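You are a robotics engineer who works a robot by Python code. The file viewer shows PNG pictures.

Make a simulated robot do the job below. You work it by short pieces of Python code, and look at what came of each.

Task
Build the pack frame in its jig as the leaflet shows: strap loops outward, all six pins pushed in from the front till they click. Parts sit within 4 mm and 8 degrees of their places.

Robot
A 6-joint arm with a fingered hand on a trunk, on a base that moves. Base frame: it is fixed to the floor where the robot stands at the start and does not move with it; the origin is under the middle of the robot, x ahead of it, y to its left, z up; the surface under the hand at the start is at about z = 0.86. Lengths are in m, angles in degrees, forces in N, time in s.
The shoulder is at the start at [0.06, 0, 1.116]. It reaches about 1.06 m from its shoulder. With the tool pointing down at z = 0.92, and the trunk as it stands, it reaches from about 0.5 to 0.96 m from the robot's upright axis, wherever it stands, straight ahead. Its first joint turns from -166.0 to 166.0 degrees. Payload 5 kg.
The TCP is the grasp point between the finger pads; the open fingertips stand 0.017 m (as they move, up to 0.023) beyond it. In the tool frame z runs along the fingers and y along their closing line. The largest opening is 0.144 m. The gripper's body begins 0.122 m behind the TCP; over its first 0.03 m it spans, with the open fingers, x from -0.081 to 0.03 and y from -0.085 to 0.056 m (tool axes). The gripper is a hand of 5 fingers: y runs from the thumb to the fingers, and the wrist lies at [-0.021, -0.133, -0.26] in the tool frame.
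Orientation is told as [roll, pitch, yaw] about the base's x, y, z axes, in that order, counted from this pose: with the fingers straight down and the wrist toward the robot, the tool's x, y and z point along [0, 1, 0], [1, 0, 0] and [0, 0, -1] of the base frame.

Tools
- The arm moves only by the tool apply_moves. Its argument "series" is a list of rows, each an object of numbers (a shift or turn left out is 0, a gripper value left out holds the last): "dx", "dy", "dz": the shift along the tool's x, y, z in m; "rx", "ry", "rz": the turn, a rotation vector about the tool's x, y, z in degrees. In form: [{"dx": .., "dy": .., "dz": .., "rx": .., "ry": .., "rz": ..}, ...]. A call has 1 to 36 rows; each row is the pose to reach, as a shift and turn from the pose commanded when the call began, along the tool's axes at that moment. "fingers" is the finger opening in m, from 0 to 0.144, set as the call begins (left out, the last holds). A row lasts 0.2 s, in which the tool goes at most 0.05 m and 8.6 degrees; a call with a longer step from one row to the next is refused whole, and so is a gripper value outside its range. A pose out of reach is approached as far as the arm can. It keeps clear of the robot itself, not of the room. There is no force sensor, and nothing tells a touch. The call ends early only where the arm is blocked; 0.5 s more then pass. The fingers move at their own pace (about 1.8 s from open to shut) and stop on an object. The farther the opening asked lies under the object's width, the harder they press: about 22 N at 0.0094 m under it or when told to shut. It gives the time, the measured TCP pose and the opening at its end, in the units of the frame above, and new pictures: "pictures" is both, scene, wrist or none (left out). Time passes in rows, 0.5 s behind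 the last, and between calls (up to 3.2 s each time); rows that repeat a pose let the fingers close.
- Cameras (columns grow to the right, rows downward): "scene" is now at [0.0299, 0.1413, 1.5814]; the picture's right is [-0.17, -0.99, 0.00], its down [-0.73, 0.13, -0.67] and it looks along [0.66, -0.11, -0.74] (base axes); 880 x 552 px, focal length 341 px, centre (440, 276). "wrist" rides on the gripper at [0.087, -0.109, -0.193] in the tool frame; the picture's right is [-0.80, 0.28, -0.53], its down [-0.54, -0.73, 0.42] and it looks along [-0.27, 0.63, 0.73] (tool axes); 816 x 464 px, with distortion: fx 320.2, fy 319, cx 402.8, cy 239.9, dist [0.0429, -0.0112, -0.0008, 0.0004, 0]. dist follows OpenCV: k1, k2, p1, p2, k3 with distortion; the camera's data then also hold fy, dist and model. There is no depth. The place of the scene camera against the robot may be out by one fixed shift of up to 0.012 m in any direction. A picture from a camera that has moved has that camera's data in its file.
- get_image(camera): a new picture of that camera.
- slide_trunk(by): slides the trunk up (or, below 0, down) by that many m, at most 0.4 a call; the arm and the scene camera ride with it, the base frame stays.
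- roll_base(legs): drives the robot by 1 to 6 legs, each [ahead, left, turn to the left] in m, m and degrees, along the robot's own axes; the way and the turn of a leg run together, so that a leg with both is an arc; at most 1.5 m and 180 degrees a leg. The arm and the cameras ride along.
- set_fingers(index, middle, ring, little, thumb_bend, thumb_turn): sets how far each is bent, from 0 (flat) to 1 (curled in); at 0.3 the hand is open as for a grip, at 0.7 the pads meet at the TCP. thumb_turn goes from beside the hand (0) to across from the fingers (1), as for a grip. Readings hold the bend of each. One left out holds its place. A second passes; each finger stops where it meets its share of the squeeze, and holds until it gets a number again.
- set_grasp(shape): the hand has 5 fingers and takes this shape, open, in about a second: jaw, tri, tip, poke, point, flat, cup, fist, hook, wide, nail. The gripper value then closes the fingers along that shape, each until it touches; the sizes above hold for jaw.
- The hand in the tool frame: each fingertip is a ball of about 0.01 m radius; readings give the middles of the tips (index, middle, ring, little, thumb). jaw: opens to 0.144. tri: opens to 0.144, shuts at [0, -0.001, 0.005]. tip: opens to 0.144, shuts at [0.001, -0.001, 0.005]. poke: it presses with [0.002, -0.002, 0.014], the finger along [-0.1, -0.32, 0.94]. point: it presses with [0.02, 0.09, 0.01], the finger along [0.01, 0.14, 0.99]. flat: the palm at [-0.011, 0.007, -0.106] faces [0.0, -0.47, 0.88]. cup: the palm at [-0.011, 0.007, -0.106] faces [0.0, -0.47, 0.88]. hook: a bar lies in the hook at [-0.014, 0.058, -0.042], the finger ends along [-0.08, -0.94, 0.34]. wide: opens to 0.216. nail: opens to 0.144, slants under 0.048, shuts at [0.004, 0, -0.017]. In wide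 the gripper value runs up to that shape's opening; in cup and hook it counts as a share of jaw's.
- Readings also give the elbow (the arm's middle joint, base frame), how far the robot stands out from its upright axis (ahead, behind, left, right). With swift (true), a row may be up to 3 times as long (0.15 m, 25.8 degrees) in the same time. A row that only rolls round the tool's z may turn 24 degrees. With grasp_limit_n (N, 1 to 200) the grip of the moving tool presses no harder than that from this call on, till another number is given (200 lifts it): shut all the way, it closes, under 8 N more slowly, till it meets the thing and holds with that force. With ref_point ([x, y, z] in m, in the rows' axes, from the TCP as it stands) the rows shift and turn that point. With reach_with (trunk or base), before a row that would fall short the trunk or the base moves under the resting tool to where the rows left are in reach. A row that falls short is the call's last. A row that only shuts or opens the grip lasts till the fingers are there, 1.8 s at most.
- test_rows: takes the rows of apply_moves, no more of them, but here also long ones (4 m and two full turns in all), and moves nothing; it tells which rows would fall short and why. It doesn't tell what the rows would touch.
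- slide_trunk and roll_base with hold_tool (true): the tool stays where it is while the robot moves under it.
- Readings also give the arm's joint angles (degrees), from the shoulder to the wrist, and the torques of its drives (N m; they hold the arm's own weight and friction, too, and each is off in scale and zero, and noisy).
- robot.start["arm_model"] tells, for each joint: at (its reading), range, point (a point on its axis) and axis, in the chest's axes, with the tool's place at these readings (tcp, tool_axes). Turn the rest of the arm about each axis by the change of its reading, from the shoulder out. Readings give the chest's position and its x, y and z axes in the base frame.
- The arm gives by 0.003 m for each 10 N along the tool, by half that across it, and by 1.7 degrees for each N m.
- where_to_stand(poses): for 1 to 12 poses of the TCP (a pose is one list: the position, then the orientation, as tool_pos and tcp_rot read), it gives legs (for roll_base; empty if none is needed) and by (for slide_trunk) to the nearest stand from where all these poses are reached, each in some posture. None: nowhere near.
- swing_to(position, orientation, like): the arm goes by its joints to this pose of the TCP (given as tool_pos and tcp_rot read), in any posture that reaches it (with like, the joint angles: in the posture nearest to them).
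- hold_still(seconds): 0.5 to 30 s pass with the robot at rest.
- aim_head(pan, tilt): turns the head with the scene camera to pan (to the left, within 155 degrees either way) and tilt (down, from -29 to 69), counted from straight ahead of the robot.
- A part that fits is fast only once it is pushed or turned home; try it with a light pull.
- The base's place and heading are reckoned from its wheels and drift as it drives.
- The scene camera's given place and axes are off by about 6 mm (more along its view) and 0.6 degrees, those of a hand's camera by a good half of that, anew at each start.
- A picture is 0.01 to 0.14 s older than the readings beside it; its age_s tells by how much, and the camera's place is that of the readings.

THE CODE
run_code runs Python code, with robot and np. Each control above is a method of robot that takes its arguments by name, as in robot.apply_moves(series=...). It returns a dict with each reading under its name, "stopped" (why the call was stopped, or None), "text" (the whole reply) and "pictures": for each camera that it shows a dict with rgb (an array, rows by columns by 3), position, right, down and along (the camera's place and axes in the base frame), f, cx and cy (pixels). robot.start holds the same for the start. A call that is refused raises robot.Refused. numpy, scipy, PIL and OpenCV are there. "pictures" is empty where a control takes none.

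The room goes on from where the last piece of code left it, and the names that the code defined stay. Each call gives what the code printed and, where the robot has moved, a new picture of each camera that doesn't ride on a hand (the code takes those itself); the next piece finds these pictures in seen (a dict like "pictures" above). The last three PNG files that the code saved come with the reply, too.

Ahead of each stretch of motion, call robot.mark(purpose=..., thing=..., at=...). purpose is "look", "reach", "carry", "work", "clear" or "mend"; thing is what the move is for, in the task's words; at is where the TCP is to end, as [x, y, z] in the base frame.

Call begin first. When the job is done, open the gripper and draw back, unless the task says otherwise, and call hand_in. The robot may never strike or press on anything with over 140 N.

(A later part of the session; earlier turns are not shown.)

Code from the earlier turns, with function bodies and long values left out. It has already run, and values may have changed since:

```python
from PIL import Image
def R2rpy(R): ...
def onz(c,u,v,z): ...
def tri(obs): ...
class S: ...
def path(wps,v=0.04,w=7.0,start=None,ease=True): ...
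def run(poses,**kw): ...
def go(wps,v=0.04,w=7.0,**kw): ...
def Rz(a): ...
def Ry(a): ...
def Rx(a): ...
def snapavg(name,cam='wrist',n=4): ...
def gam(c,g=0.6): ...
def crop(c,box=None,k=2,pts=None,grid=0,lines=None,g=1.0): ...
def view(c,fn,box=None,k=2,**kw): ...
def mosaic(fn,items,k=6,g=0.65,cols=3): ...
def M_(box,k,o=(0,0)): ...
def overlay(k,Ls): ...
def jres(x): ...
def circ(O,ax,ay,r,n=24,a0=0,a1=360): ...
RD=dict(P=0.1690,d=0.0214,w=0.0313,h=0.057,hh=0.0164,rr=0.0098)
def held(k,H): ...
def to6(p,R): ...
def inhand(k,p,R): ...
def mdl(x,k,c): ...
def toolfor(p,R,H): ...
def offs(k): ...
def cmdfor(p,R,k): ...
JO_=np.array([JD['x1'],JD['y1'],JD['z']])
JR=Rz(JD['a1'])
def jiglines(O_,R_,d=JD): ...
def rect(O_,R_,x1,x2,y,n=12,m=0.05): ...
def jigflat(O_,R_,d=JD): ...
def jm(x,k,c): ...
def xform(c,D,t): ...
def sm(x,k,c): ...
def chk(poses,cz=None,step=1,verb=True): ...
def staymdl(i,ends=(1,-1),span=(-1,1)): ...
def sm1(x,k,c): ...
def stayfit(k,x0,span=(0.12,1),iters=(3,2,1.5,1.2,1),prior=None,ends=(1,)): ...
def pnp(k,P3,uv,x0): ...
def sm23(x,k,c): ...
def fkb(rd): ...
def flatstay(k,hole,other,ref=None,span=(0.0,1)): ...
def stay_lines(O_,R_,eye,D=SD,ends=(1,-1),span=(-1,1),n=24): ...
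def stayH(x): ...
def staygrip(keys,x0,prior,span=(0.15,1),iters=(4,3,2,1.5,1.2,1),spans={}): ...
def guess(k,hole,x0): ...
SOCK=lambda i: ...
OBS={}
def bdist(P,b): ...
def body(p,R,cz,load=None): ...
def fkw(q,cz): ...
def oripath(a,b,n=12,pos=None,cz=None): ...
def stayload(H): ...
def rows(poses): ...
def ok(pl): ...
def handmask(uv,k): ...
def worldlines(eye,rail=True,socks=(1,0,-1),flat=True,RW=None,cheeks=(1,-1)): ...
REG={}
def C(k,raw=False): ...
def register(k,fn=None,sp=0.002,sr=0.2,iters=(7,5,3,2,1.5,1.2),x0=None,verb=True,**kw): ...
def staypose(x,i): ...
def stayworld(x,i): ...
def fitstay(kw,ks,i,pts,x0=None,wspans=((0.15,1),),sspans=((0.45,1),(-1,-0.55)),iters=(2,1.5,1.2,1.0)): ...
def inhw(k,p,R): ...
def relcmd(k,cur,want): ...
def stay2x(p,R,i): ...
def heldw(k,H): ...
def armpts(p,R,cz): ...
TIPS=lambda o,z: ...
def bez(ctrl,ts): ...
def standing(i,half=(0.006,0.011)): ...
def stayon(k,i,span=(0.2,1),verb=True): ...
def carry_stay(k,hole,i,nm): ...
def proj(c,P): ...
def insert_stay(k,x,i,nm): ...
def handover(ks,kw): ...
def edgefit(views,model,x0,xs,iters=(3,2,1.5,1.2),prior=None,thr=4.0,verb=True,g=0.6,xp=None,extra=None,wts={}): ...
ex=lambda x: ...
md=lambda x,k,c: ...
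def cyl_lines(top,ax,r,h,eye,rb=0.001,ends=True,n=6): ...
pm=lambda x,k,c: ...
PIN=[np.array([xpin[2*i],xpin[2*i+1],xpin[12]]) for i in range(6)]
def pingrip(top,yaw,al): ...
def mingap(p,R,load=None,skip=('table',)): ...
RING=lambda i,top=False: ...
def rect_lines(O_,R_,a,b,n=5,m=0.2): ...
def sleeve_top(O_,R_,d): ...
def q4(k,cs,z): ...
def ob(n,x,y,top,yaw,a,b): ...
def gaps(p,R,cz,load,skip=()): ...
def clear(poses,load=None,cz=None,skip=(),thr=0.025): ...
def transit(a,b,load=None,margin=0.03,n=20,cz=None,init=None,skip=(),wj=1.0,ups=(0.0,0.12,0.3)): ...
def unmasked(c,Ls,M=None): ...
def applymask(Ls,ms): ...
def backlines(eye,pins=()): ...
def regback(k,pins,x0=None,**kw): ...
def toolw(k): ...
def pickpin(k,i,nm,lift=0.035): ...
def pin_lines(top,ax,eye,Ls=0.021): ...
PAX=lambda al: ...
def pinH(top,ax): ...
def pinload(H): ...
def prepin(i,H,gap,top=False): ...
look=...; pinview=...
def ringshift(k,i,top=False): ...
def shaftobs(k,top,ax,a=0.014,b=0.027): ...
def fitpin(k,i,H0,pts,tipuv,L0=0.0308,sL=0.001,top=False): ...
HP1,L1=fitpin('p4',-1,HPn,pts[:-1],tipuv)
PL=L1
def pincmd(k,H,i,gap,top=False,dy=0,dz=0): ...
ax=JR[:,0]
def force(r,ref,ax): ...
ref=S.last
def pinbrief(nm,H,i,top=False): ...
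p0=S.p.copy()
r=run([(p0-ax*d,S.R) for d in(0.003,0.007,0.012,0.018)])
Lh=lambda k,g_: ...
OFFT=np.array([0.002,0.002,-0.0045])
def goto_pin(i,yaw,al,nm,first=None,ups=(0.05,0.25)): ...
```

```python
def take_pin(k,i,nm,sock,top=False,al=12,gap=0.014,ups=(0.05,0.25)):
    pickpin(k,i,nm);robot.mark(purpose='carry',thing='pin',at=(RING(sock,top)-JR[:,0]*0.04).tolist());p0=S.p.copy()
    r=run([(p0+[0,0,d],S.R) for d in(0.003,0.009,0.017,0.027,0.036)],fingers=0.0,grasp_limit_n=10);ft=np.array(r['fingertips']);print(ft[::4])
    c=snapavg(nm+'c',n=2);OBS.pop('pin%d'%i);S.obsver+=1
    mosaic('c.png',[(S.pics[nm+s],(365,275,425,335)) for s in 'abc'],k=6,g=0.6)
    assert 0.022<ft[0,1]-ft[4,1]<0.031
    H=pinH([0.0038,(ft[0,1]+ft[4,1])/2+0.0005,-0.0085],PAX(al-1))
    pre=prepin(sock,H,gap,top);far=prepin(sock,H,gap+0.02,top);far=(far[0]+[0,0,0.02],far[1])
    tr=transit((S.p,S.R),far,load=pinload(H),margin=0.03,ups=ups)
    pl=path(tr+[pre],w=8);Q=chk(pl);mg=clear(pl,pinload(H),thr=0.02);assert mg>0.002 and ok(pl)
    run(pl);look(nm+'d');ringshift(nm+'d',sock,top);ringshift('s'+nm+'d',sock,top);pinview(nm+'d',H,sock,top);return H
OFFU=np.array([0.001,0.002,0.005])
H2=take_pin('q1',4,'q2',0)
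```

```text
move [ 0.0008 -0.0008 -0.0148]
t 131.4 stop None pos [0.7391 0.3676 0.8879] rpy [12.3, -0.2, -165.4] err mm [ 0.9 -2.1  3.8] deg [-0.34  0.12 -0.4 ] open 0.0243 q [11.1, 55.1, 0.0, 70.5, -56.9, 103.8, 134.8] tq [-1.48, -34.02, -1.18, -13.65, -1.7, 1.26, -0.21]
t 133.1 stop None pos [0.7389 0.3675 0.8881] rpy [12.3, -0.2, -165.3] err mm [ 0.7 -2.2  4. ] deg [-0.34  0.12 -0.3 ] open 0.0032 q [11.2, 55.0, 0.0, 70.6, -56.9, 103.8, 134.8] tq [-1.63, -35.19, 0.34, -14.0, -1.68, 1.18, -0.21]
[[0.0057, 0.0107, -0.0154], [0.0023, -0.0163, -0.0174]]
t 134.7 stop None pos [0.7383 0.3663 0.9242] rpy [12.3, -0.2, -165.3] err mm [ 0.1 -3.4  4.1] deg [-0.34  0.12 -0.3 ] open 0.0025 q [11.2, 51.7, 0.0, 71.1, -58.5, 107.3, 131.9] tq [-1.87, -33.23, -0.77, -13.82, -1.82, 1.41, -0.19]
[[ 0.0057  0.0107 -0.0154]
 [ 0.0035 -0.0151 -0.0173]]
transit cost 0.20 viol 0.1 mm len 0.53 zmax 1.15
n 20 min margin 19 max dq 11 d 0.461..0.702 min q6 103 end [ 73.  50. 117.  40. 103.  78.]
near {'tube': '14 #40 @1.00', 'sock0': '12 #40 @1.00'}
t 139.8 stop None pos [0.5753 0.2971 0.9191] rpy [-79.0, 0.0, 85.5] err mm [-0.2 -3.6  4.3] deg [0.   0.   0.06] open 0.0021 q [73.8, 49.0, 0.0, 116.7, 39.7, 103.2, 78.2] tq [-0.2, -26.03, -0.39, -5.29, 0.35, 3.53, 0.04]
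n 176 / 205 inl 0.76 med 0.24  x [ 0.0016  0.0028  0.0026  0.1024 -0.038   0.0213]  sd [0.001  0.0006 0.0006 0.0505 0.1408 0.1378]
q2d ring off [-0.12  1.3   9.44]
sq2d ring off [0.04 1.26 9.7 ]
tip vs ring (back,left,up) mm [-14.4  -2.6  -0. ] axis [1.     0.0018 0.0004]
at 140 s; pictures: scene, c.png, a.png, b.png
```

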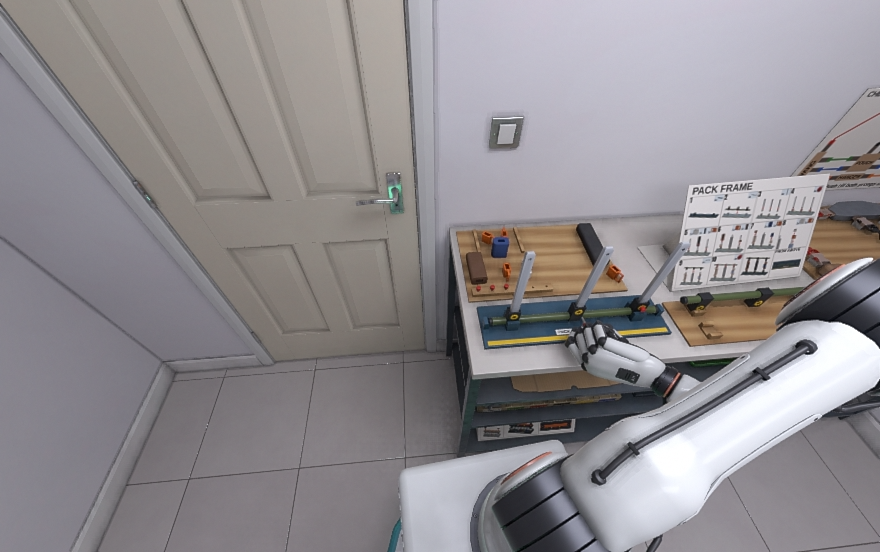

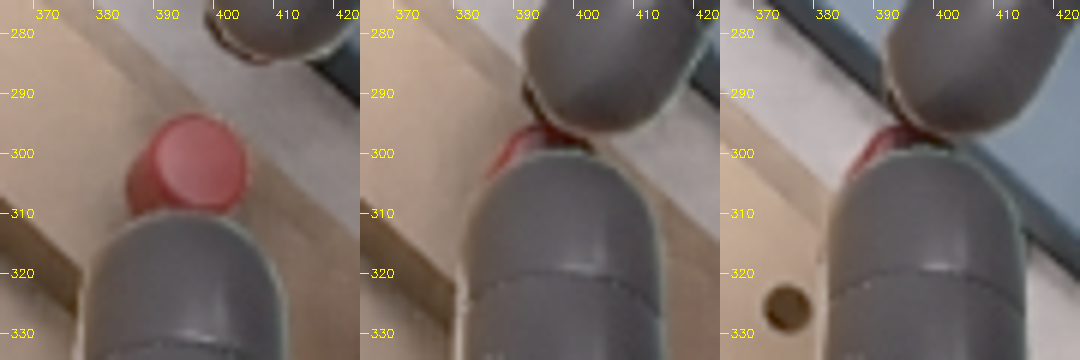

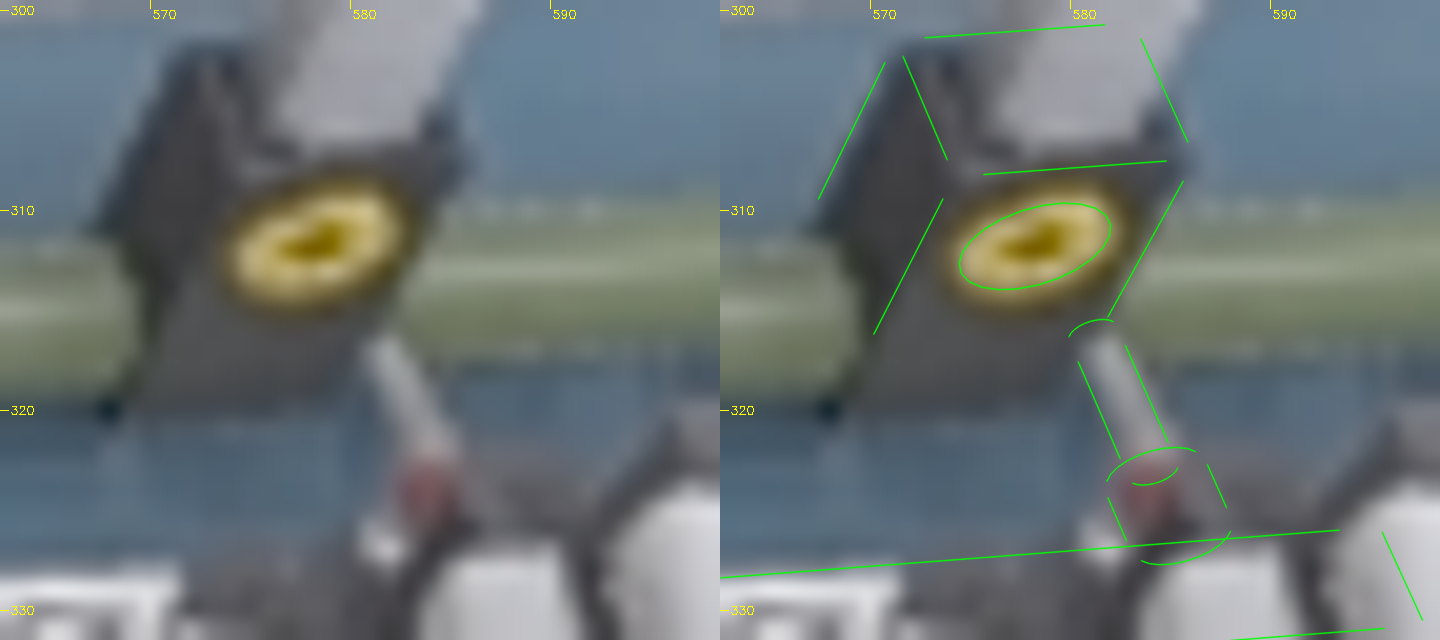

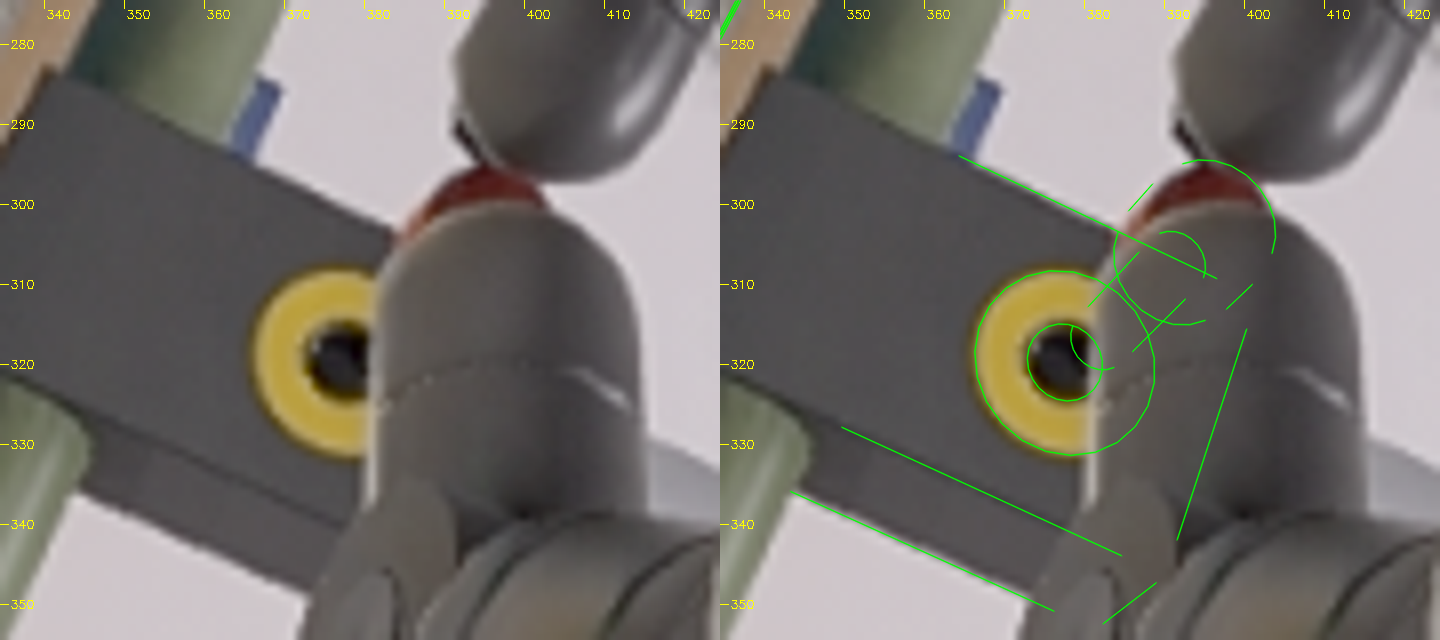

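```python
def pin_in(k,H0,i,nm,top=False,usetip=True,a=0.016,b=0.027):
    p,R=heldw(k,H0);pts,tipuv=shaftobs('s'+k,p,R[:,2],a=a,b=b);print(np.round(pts[:,2:].T,1),tipuv)
    H,_=fitpin(k,i,H0,pts,tipuv if usetip else None,L0=PL,sL=0.0003);p,R=heldw(k,H);print('tip',np.round(JR.T@(p+R[:,2]*PL-RING(i,top))*1e3,1));return H
H2=pin_in('q2d',H2,0,'q3')
cm=pincmd('q2d',H2,0,0.004);go([cm],v=0.006)
look('q3');ringshift('q3',0);ringshift('sq3',0);pinview('q3',H2,0)
```

```text
[[  2.4   2.2   2.4   2.1   2.1   2.    1.8]
 [104.9  98.6  99.7 105.4 110.7 113.9 117.7]] [581.4162 316.329 ]
n 29 / 30 inl 0.83 med 0.12  x [ 0.0033 -0.0023 -0.0089 -9.6516 -0.7454  0.0306]  sd [0.0004 0.0004 0.0006 2.4307 1.7688 0.0003]
scene res [ 0.2  0.2  0.2  0.   0.  -0.2 -0.6 -0.4]
tip [-14.7  -3.7  -0.2]
t 140.9 stop None pos [0.5856 0.2994 0.9169] rpy [-80.3, 0.1, 86.0] err mm [-0.7 -3.8  2.5] deg [-0.09  0.03 -0.07] open 0.0021 q [72.4, 50.2, 0.0, 115.8, 40.5, 104.1, 76.6] tq [-1.94, -26.24, -0.12, -6.26, 0.56, 3.48, 0.12]
n 187 / 195 inl 0.74 med 0.25  x [ 0.0004  0.0031  0.0026 -0.0305  0.0268  0.0483]  sd [0.0009 0.0006 0.0005 0.0552 0.1382 0.1384]
q3 ring off [-0.1   0.54  9.48]
sq3 ring off [0.1  1.35 9.61]
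tip vs ring (back,left,up) mm [-4.9  0.5 -1.2] axis [ 1.     -0.0038 -0.0029]
at 141 s; pictures: scene, a.png, b.png
```

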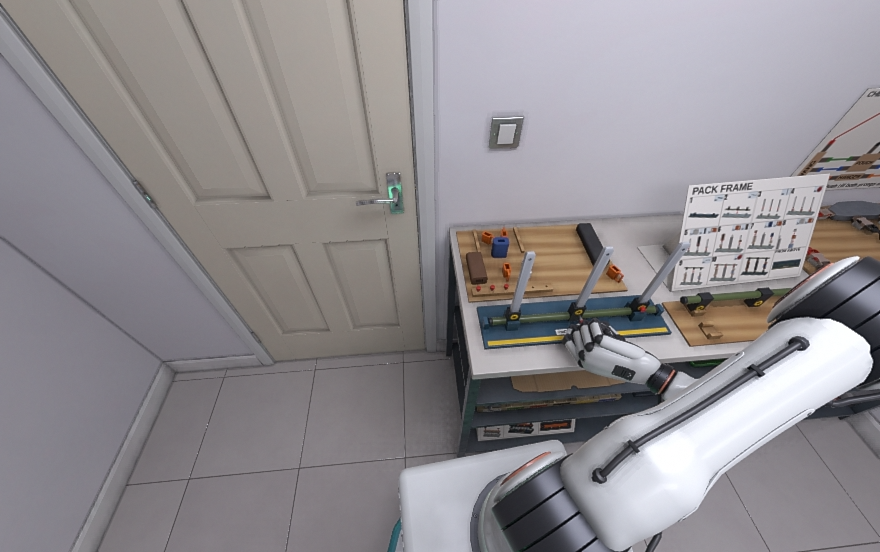

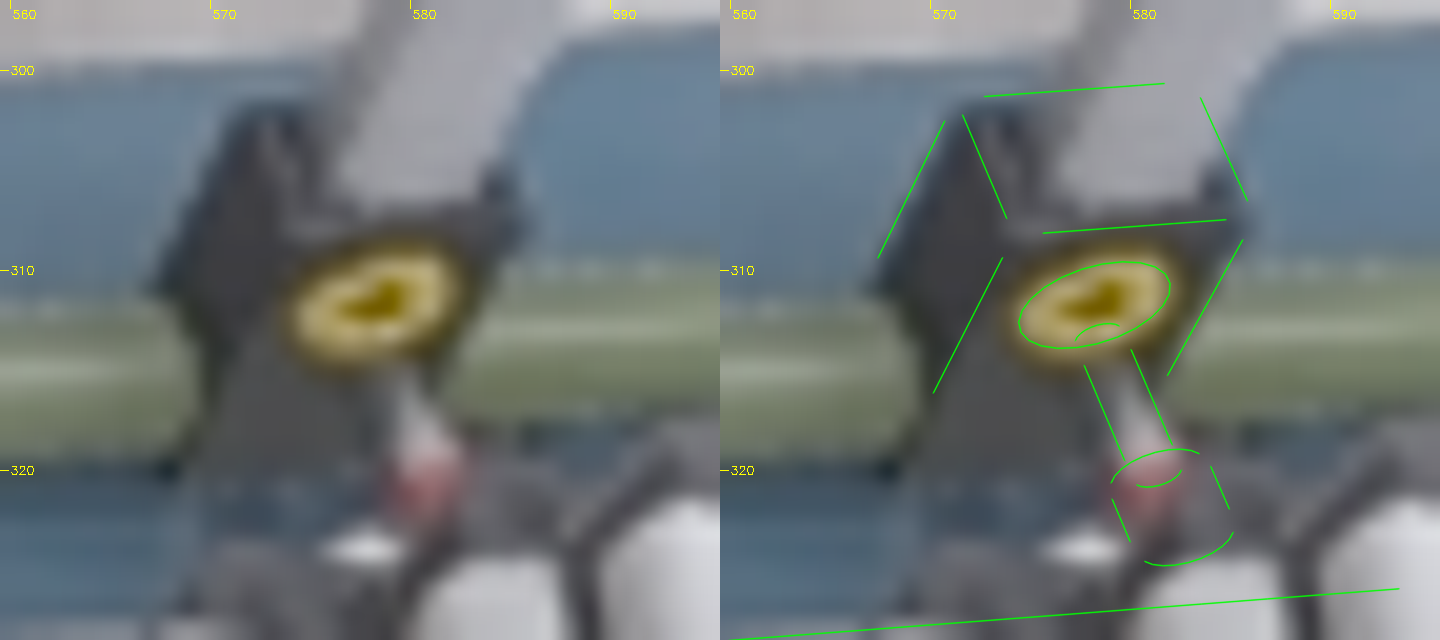

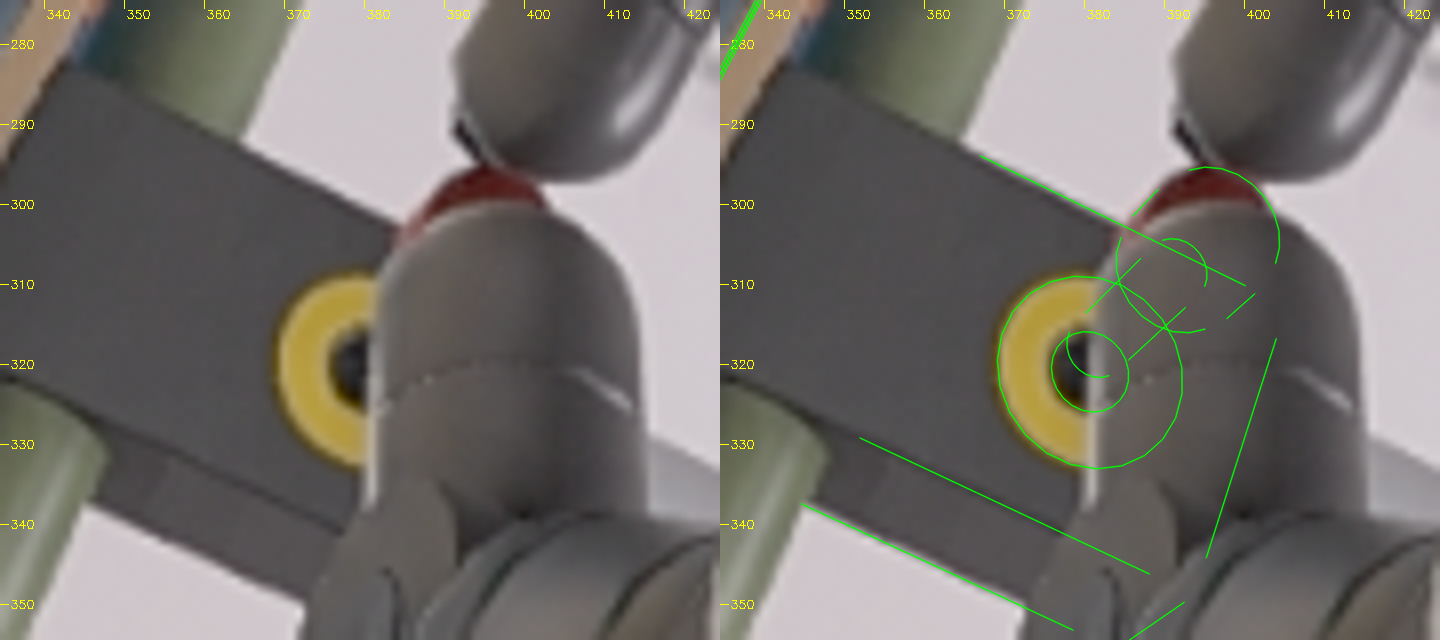

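```python
def pin_push(k,H,i,nm,top=False,dy=0,dz=0):
    p,R=heldw(k,H);gap=-(JR.T@(p+R[:,2]*PL-RING(i,top)))[0];cm=pincmd(k,H,i,gap,top,dy,dz);ax=JR[:,0];ref=S.last
    robot.mark(purpose='work',thing='pin',at=(cm[0]+ax*(gap+0.022)).tolist())
    r=run([(cm[0]+ax*d,cm[1]) for d in(gap*0.45,gap,gap+0.003,gap+0.007,gap+0.012)]);F=force(r,ref,ax)[0]
    look(nm,ns=2);p,R=heldw(nm,H);t=JR.T@(p+R[:,2]*PL-RING(i,top));print('F %.1f'%F,'tip',np.round(t*1e3,1),r['fingertips'][::4]);return t,F,r
def pin_home(H,i,nm,t,ref,top=False,over=0.0095):
    ax=JR[:,0];p0=S.p.copy();D=0.0205-t[0]+over
    r=run([(p0+ax*d,S.R) for d in np.linspace(0,D,7)[1:]],fingers=0.0,grasp_limit_n=20);print('F %.1f'%force(r,ref,ax)[0],r['fingertips'][::4]);pinbrief(nm,H,i,top)
def pin_pull(i,nm,ref,top=False,n1=0.012):
    ax=JR[:,0];p0=S.p.copy();robot.mark(purpose='work',thing='pin',at=(S.p-ax*0.03).tolist())
    r=run([(p0-ax*d,S.R) for d in(0.003,0.006,0.009,0.012,0.015,0.019,0.024,0.030)],fingers=0.0,grasp_limit_n=4);print(r['fingertips'][::4]);look(nm)
    Lh=lambda k:pin_lines(RING(i,top)-ax*0.0102,ax,C(k)['position'],Ls=0.001)+[circ(RING(i,top),JR[:,1],JR[:,2],RD['rr'])]
    u,v=proj(C('s'+nm),RING(i,top))[0];bs=(u-15,v-13,u+15,v+15)
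    ims=[crop(S.pics[nm],(350,285,410,341),7.5,g=0.5,**overlay(nm,Lh(nm))),crop(S.pics['s'+nm],bs,15,g=0.6),crop(S.pics['s'+nm],bs,15,g=0.6,**overlay('s'+nm,Lh('s'+nm)))]
    Image.fromarray(np.hstack([np.array(m)[:420] for m in ims])).save('b.png')
t,F,ref=pin_push('q3',H2,0,'q4',dz=-0.0005)
mosaic('a.png',[(S.pics[k],(360,275,425,340)) for k in('q3','q4')],k=6,g=0.5)
if t[0]>0.0095 and F<3.5:
    pin_home(H2,0,'q5',t,ref);mosaic('a.png',[(S.pics[k],(360,275,425,340)) for k in('q3','q4','q5')],k=6,g=0.5)
```

```text
t 142.4 stop None pos [0.6008 0.3003 0.9186] rpy [-80.2, 0.0, 85.9] err mm [-2.3 -1.   3.5] deg [ 0.03  0.29 -0.39] open 0.0022 q [70.6, 50.3, 0.0, 114.8, 42.4, 103.7, 77.9] tq [-3.28, -26.77, -0.08, -6.17, 1.12, 3.66, -0.09]
n 174 / 203 inl 0.69 med 0.29  x [ 0.0015  0.0028  0.0036  0.0309 -0.0024  0.0213]  sd [0.001  0.0006 0.0005 0.0462 0.1378 0.1395]
F 3.6 tip [ 9.8 -0.4  0.9] [[0.0051, 0.0091, -0.0166], [0.003, -0.0146, -0.0176]]
at 142 s; pictures: scene, a.png
```

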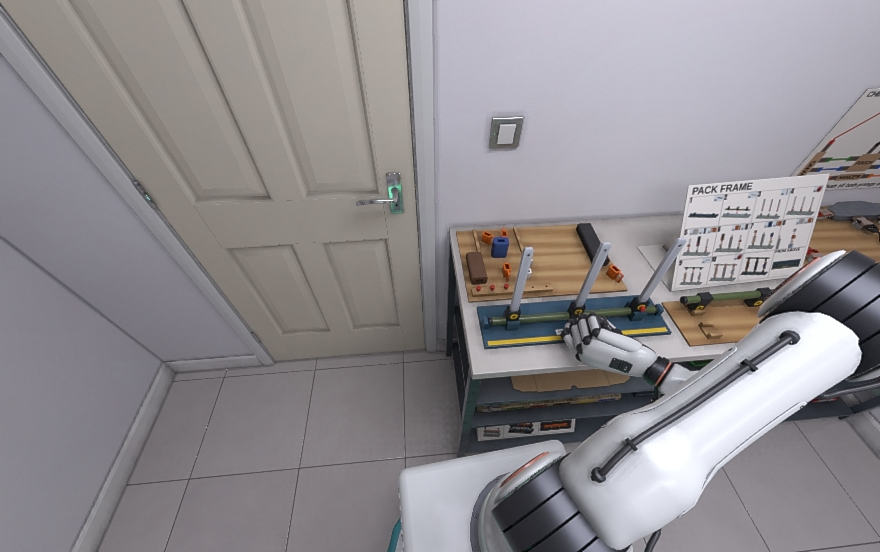

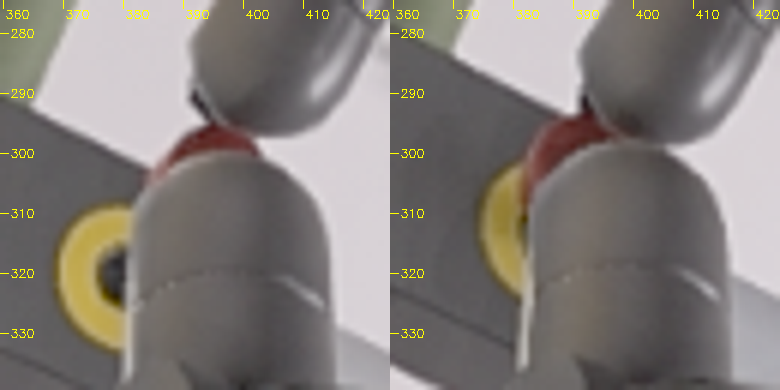

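```python
snapavg('q4b',n=4);snapavg('sq4b','scene',n=8);REG['q4b']=REG['q4'];REG['sq4b']=REG['sq4'];pinview('q4b',H2,0,g=0.5)
```

```text
tip vs ring (back,left,up) mm [ 9.8 -0.4  0.9] axis [ 0.9999 -0.0049 -0.006 ]
at 142 s; pictures: a.png, b.png
```

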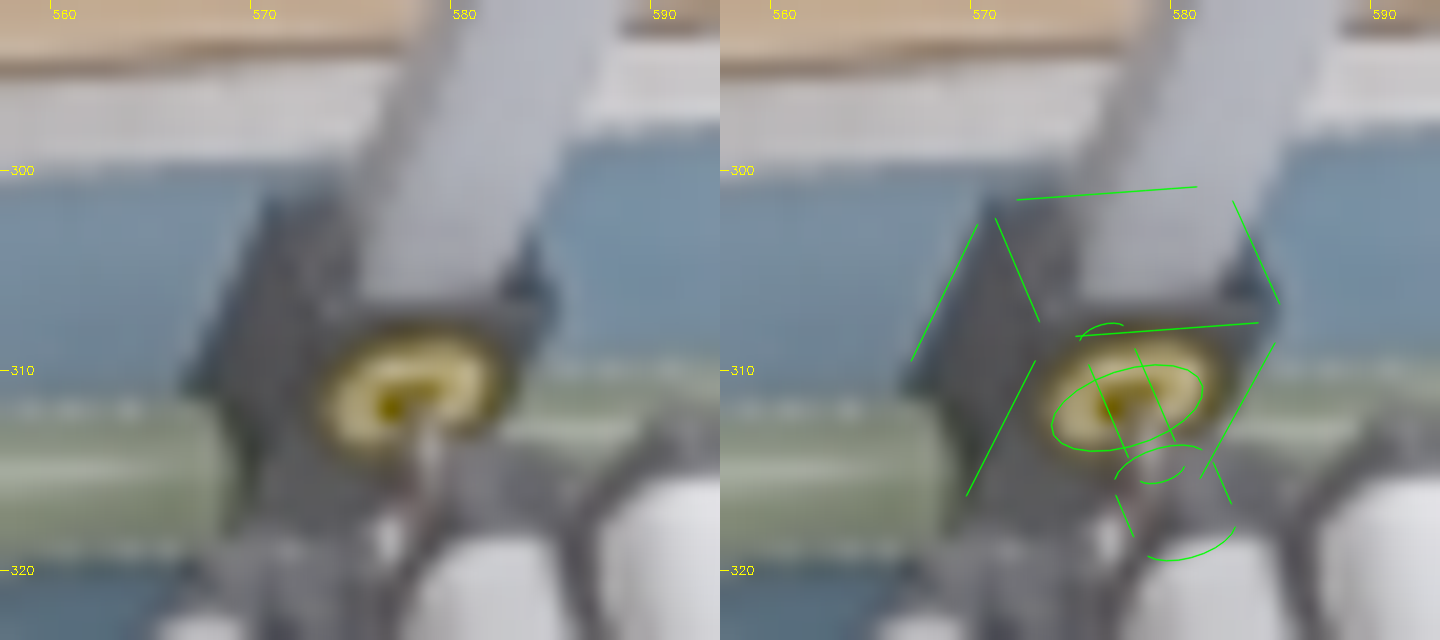

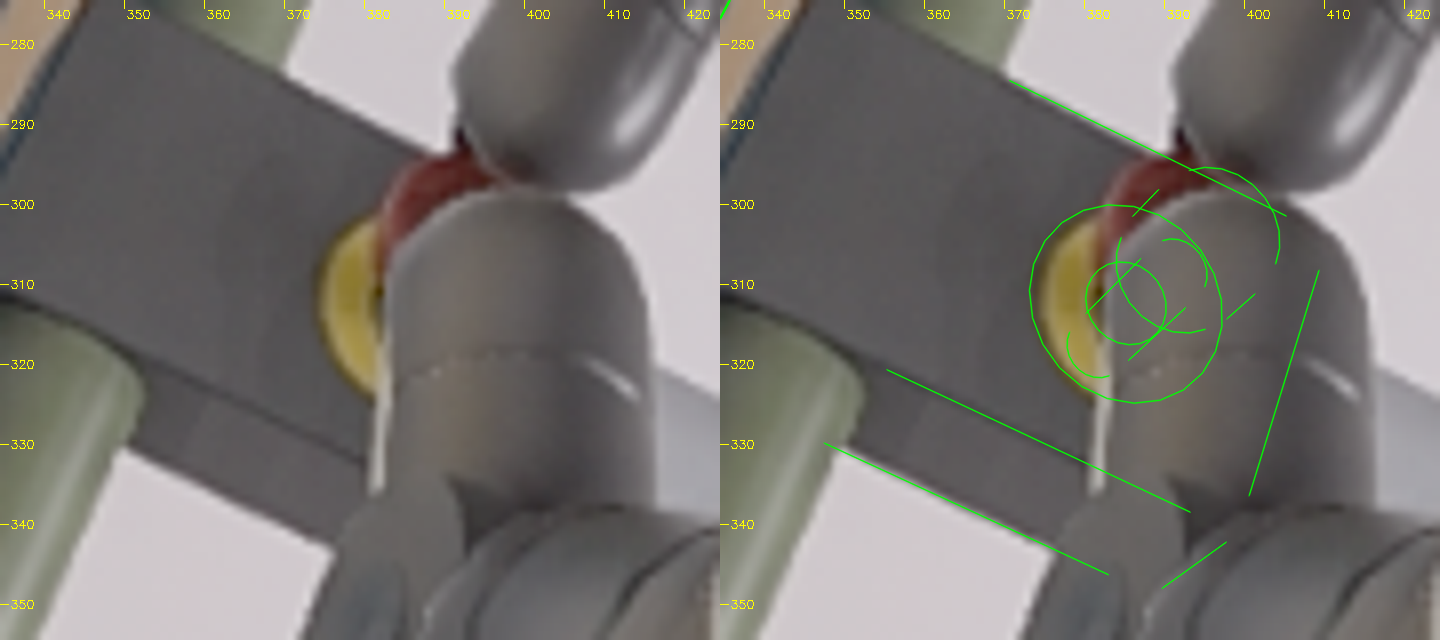

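```python
k='q4b';tp_,tR_=toolw(k);cw,cs_=C(k),C('s'+k)
for a_ in np.eye(3): print(proj(cw,tp_+tR_@(H2[0]+a_*0.001))-proj(cw,tp_+tR_@H2[0]),proj(cs_,RING(0)+JR@a_*0.001)-proj(cs_,RING(0)))
rgb=S.pics[k]['rgb'];mosaic('a.png',[(S.pics[k],(372,283,408,319)),(S.pics['q3'],(372,283,408,319))],k=18,g=0.45)
def lum(k,box): a=S.pics[k]['rgb'][box[1]:box[3],box[0]:box[2]].astype(float);return a
a=lum('sq4b',(570,306,586,322));print(np.round(a.min(2)).astype(int))
def railfit(keys,x0=np.zeros(6),socks=(1,0,-1)):
    for k in keys: register(k,fn=(lambda e:applymask(worldlines(e,rail=False),unmasked(C(k),worldlines(e,rail=False)))) if 'dist' in S.pics[k] else (lambda e:worldlines(e,rail=False)),x0=np.array([0.0015,0.0024,0.002,0,0,0]) if 'dist' in S.pics[k] else None,sp=0.003,sr=0.1,iters=(3,2,1.5,1.2),verb=False)
    mk=lambda x:(JO_+JR@[x[0],x[1],0.0625+x[2]],JR@Rz(x[5])@Ry(x[4])@Rx(x[3]))
    ms={k:(unmasked(C(k),worldlines(C(k)['position'],flat=False,cheeks=(),socks=socks)) if 'dist' in S.pics[k] else None) for k in keys}
    def md(x,k,c): Ls=worldlines(c['position'],flat=False,cheeks=(),RW=mk(x),socks=socks);return applymask(Ls,ms[k]) if ms[k] else Ls
    return edgefit(keys,md,x0,[.001]*3+[.3]*3,prior=[.002]*3+[.5,3,.5])
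sv=dict(REG);railfit(['q2d','sq2d']);railfit(['q3','sq3']);railfit(['q4b','sq4b']);railfit(['p4','sp4']);REG.update(sv)
```

```text
[[-1.1533 -0.6963]] [[-0.1373 -0.3178]]
[[ 0.422  -1.2184]] [[-0.377   0.0281]]
[[-0.7393  0.3928]] [[ 0.1191 -0.2244]]
[[ 23  28  28  34  36  40  72  83  86  84  78  70  59  25  18  32]
 [ 24  28  27  26  43  39  39  41  41  41  41  40  39  36  33  31]
 [ 25  27  28  26  29  29  21  13  11  14  17  18  26  29  28  40]
 [ 25  26  27  22  24  16  15  21  23  33  36  24  16  23  30  61]
 [ 24  26  26  21  15  16  44  72  62  54  55  70  23  18  50  71]
 [ 24  27  22  20  18  42  40  14  11  11  44  63  16  17  60  66]
 [ 20  24  24  20  28  53  41   0  15  38  68  43  11  38  72  71]
 [ 16  21  29  22  20  53  56  34  29  64  36  21  36  82  92  98]
 [ 13  22  31  29  20  21  24  20  37  86  54  52  54  56  54  62]
 [ 16  32  32  31  29  25  22  18  30  65  50  56  55  47  43  46]
 [ 20  34  32  32  32  33  28  25  30  51  44  56  56  43  42  43]
 [ 27  32  31  32  32  30  32  50  46  38  32  46  52  46  40  40]
 [ 42  44  41  32  35  36  59 111  54  28  28  44  61  66  62  42]
 [ 57  58  69  52  47  41  53 106  46  28  72 123 148 154 143  80]
 [ 55  47  53  50  49  42  52  54  28  69 134 160 163 163 156 102]
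 [ 48  40  50  50  43  32  36  30  42 113 129 153 156 158 156 126]]
n 247 / 310 inl 0.88 med 0.17  x [ 0.0008 -0.0009  0.0012  0.1217  0.9041  0.2294]  sd [0.0004 0.0002 0.0004 0.13   1.2346 0.1091]
n 231 / 296 inl 0.9 med 0.18  x [ 0.0006 -0.0006  0.0006 -0.0498  0.7556  0.0598]  sd [0.0005 0.0002 0.0004 0.1206 1.3231 0.1023]
n 228 / 301 inl 0.86 med 0.19  x [ 0.0019 -0.0001  0.0015  0.0716  1.928   0.1202]  sd [0.0004 0.0003 0.0004 0.1157 1.3112 0.1086]
n 285 / 354 inl 0.92 med 0.16  x [ 0.0002 -0.0009  0.0001  0.1302  0.8662  0.1808]  sd [0.0004 0.0002 0.0003 0.0774 1.0963 0.081 ]
at 142 s; pictures: a.png
```

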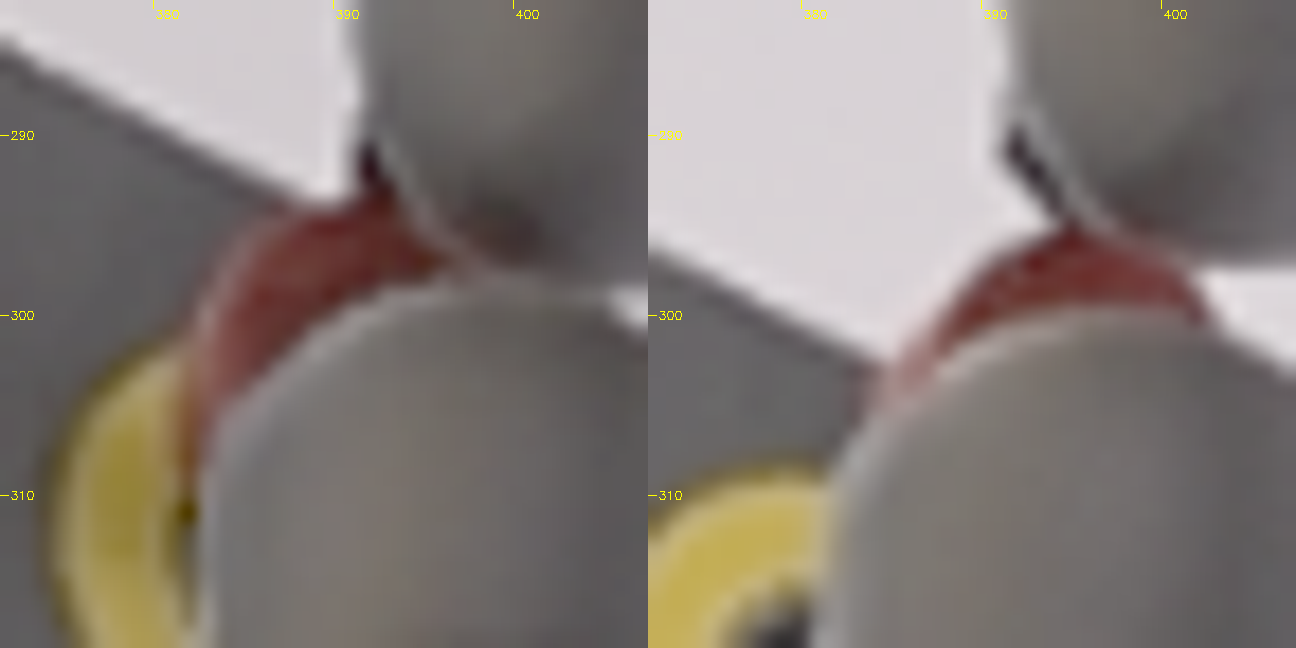

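```python
import inspect
print(S.p, R2rpy(S.R))
print({k:v for k,v in S.last.items() if k not in ('pictures','text')})
```

```text
[0.6031 0.3013 0.9151] [-80.4907   0.0095  86.2924]
{'stopped': None, 'time_s': 142.4, 'tool_pos': [0.6008, 0.3003, 0.9186], 'tcp_rot': [-80.2, 0.0, 85.9], 'opening': 0.0022, 'shape': 'nail', 'bend': [0.75, 1.0, 1.0, 1.0, 0.54, 1.0], 'fingertips': [[0.0051, 0.0091, -0.0166], [-0.0121, -0.0026, -0.0832], [-0.0355, -0.0062, -0.0934], [-0.0517, -0.0077, -0.0996], [0.003, -0.0146, -0.0176]], 'joint angles': [70.6, 50.3, 0.0, 114.8, 42.4, 103.7, 77.9], 'joint torques': [-3.28, -26.77, -0.08, -6.17, 1.12, 3.66, -0.09], 'elbow': [0.2927, 0.32, 1.3691], "joints allow a turn about the tool's z of": [80.0, -110.0], 'trunk travel left (down, up)': [-0.585, 0.005], 'robot x, y, heading': [0.1364, 0.6003, 0.3], 'stands out': [0.466, 0.319, 0.319, 0.477], 'chest position': [0.13, 0.5983, 1.1745], 'chest axes': [[1.0, 0.0056, 0.0002], [-0.0056, 1.0, 0.0009], [-0.0002, -0.0009, 1.0]], 'head pan, tilt': [-9.7, 48.1]}
at 142 s; pictures: none, as the robot has not moved
```

```python
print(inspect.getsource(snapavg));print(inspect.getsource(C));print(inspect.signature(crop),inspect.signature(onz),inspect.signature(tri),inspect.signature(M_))
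look('m0',n=6,ns=10)
k='m0'
u,v=proj(C('sm0'),RING(0))[0];bs=(u-18,v-16,u+18,v+16)
p,R=heldw(k,H2);Ls=pin_lines(p,R[:,2],C('sm0')['position'])
mosaic('a.png',[(S.pics['sm0'],bs),(S.pics['sm0'],bs,overlay('sm0',Ls+worldlines(C('sm0')['position'])))],k=22,g=0.6)
Ls=pin_lines(p,R[:,2],C(k)['position'])+[circ(RING(0),JR[:,1],JR[:,2],0.004)]
mosaic('b.png',[(S.pics[k],(345,270,435,350)),(S.pics[k],(345,270,435,350),overlay(k,Ls+worldlines(C(k)['position'])))],k=9,g=0.6)
view(gam(S.pics['sm0'],0.8),'c.png',None,2)
```

```text
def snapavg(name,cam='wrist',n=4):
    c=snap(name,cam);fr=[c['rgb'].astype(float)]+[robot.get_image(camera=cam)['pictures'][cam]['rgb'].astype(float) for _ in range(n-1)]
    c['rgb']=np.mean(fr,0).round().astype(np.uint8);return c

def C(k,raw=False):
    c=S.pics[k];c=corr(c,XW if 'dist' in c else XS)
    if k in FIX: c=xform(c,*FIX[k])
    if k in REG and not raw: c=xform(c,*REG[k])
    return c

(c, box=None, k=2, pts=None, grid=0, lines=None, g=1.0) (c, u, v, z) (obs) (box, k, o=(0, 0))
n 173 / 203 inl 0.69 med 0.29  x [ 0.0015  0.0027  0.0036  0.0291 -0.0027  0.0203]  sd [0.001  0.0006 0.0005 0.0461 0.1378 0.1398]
at 142 s; pictures: a.png, b.png, c.png
```

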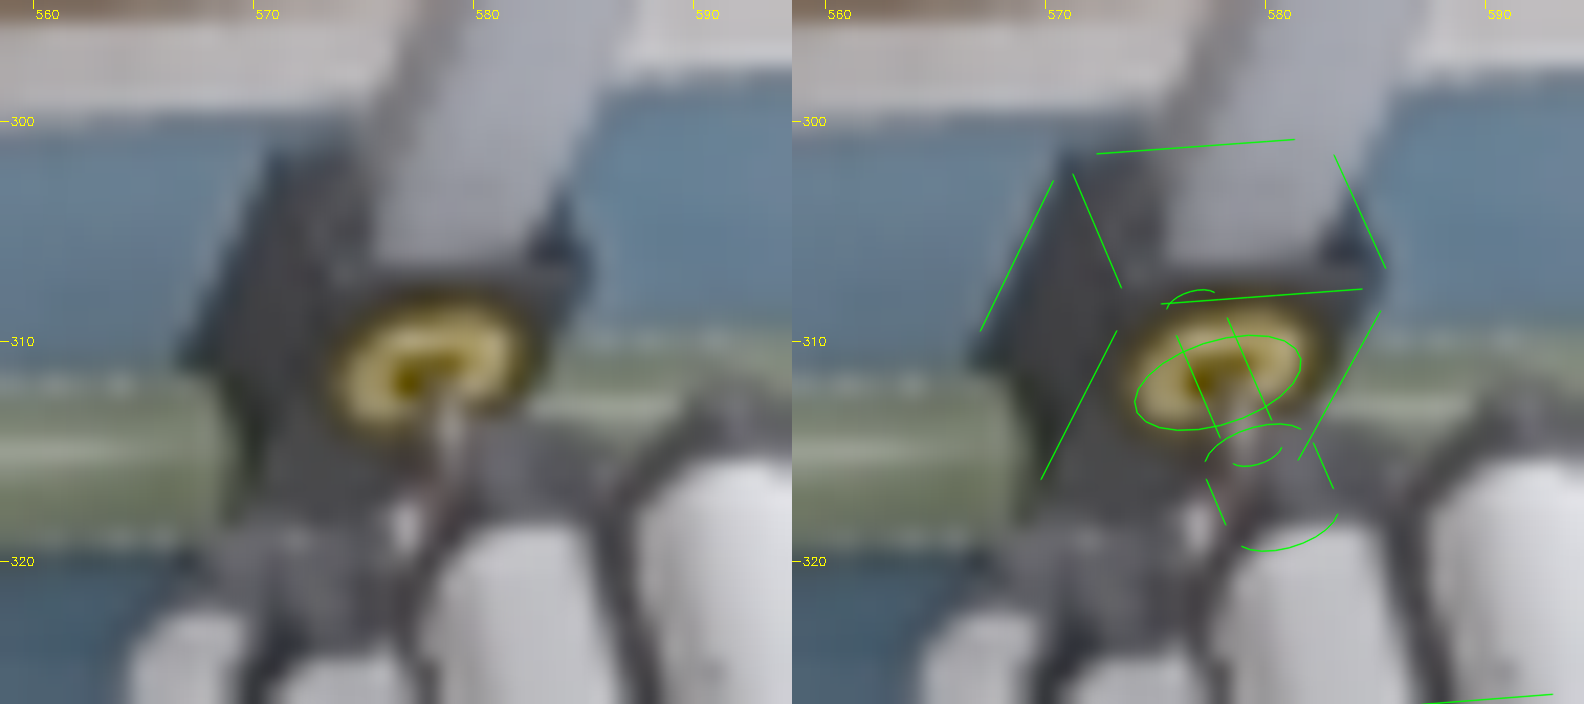

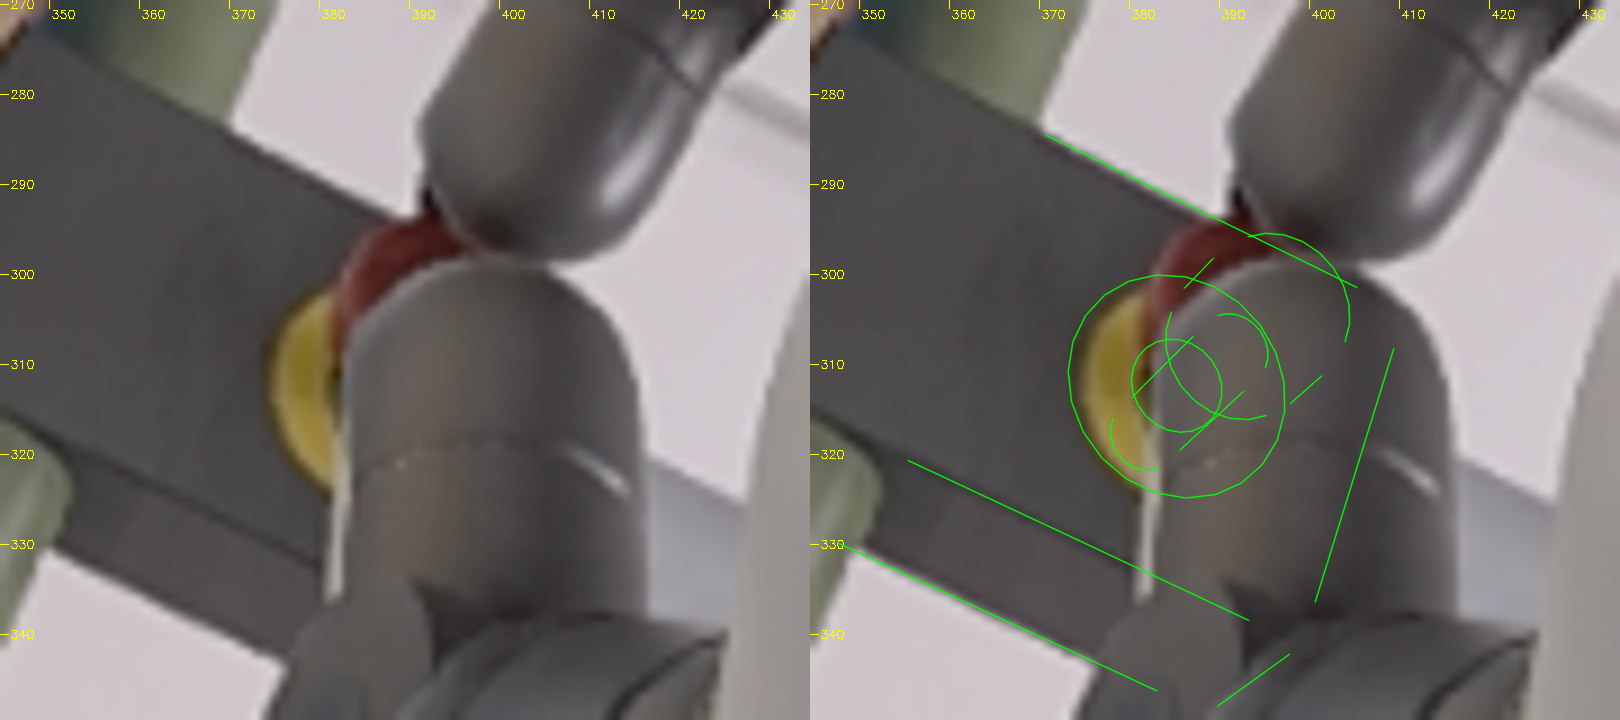

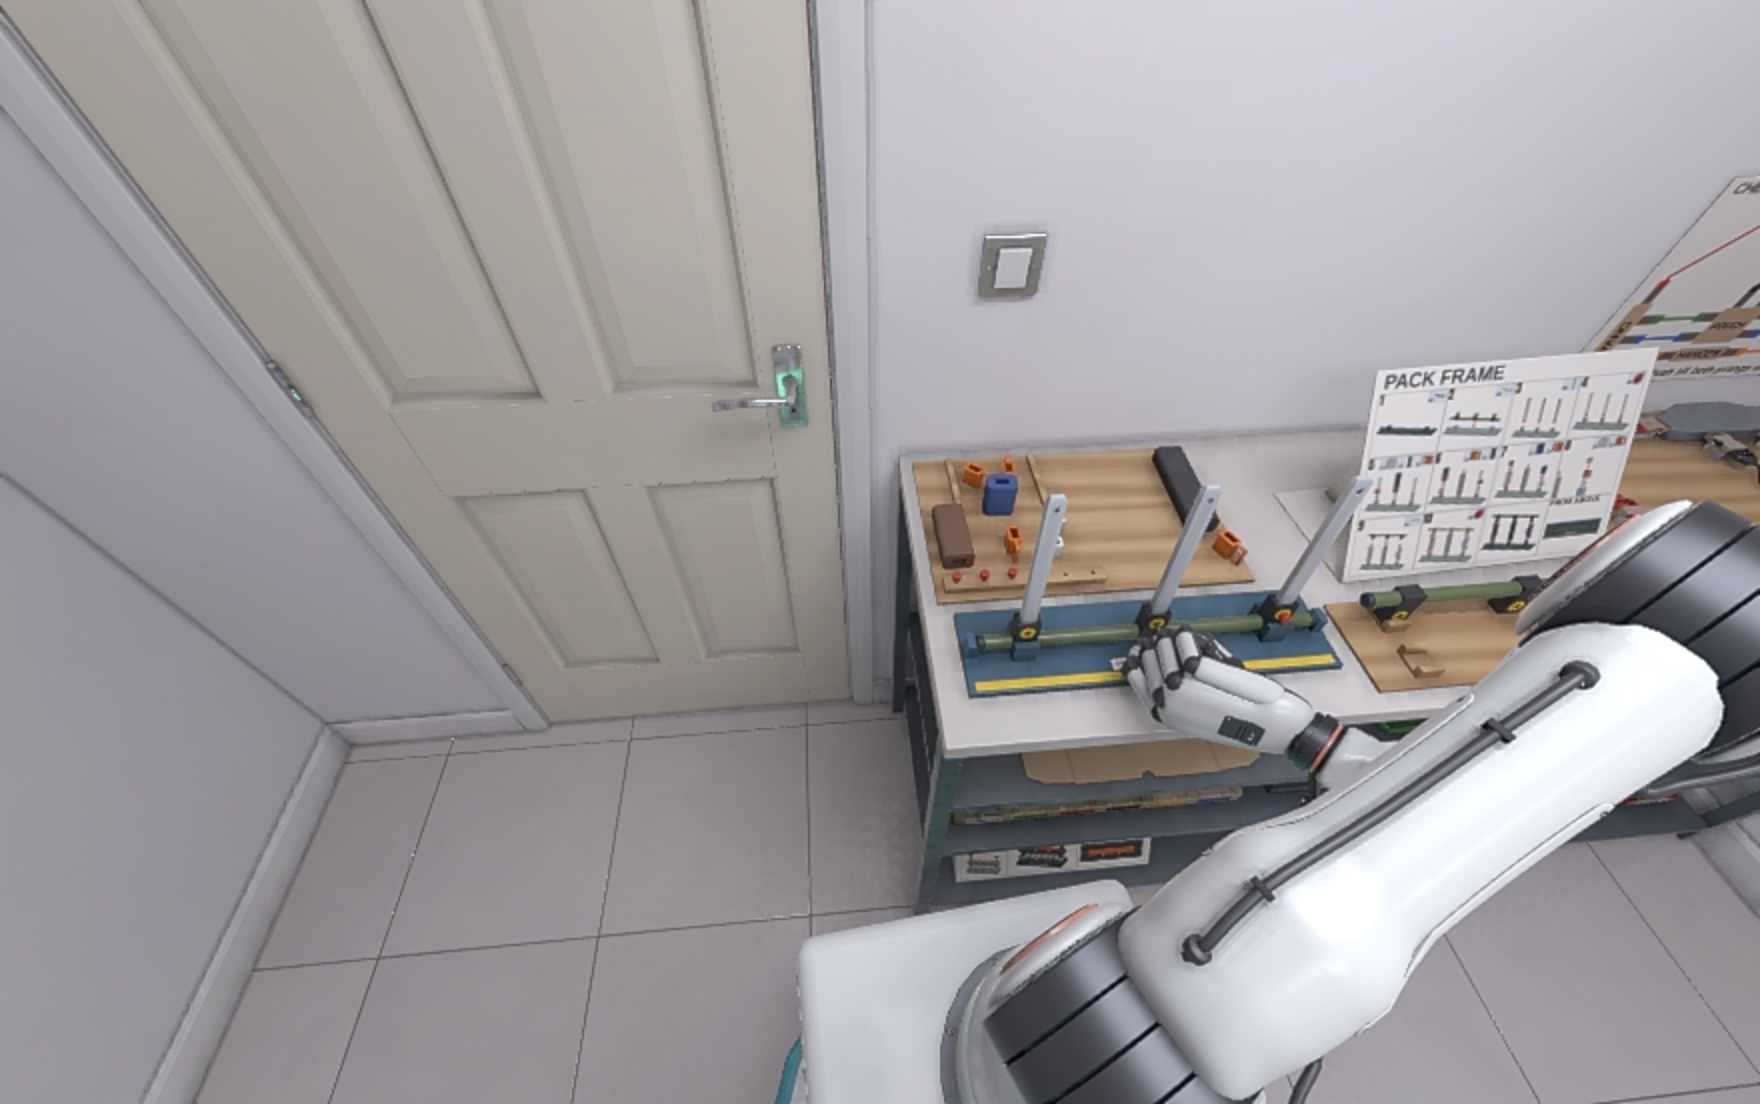

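```python
u,v=proj(C('sm0'),RING(0))[0];bs=(int(u)-12,int(v)-8,int(u)+12,int(v)+18)
mosaic('a.png',[(S.pics[k],bs) for k in ['sq2d','sq3','sq4','sm0']],k=19,g=0.7,cols=4)
u,v=proj(C('sm0'),RING(-1))[0];bs=(int(u)-10,int(v)-8,int(u)+14,int(v)+18)
mosaic('c.png',[(S.pics[k],bs) for k in ['sp4','sp5','sp6','sp7','sp8','sp9','sp10','sm0']],k=19,g=0.7,cols=4)
mosaic('b.png',[(S.pics[k],(360,280,420,340)) for k in ['q2d','q3','m0','p6','p7','p8']],k=10,g=0.6,cols=3)
for k in ['p4','p5','p6','p7','p8','p9','p10','q2d','q3','q4','m0']:
    c=S.pics[k];print(k,np.round(c['cp'],4),c['rd']['fingertips'][::4],np.round(JR.T@(toolw(k)[0]-RING(-1 if k[0]=='p' else 0))*1e3,1))
```

```text
p4 [0.5624 0.1354 0.9167] [[0.0043, 0.01, -0.0152], [0.0027, -0.0164, -0.0173]] [-37.9   4.4   3.6]
p5 [0.5746 0.1319 0.9153] [[0.0043, 0.01, -0.0152], [0.0027, -0.0164, -0.0173]] [-23.5   0.8   2.4]
p6 [0.5886 0.1317 0.915 ] [[0.0043, 0.01, -0.0152], [0.0027, -0.0164, -0.0173]] [-10.4   2.6   1.6]
p7 [0.6011 0.1307 0.915 ] [[0.0043, 0.01, -0.0152], [0.0027, -0.0164, -0.0173]] [-1.1  1.8  3.2]
p8 [0.6046 0.1304 0.915 ] [[0.0043, 0.01, -0.0152], [0.0026, -0.0164, -0.0182]] [1.  1.3 3.2]
p9 [0.6081 0.1302 0.915 ] [[0.0043, 0.01, -0.0152], [0.0026, -0.0164, -0.0182]] [1.7 1.3 3. ]
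p10 [0.5961 0.1311 0.915 ] [[0.0056, 0.0099, -0.0139], [0.0028, -0.0158, -0.0168]] [-0.3  2.7  2.7]
q2d [0.5755 0.3007 0.9148] [[0.0057, 0.0107, -0.0154], [0.0032, -0.0154, -0.0168]] [-36.   -1.    2.1]
q3 [0.5863 0.3032 0.9144] [[0.0057, 0.0107, -0.0154], [0.0032, -0.0154, -0.0168]] [-26.3   3.    0.6]
q4 [0.6031 0.3013 0.9151] [[0.0051, 0.0091, -0.0166], [0.003, -0.0146, -0.0176]] [-11.6   2.1   2.8]
m0 [0.6031 0.3013 0.9151] [[0.0051, 0.0091, -0.0166], [0.003, -0.0146, -0.0176]] [-11.7   2.1   2.8]
at 142 s; pictures: a.png, c.png, b.png
```

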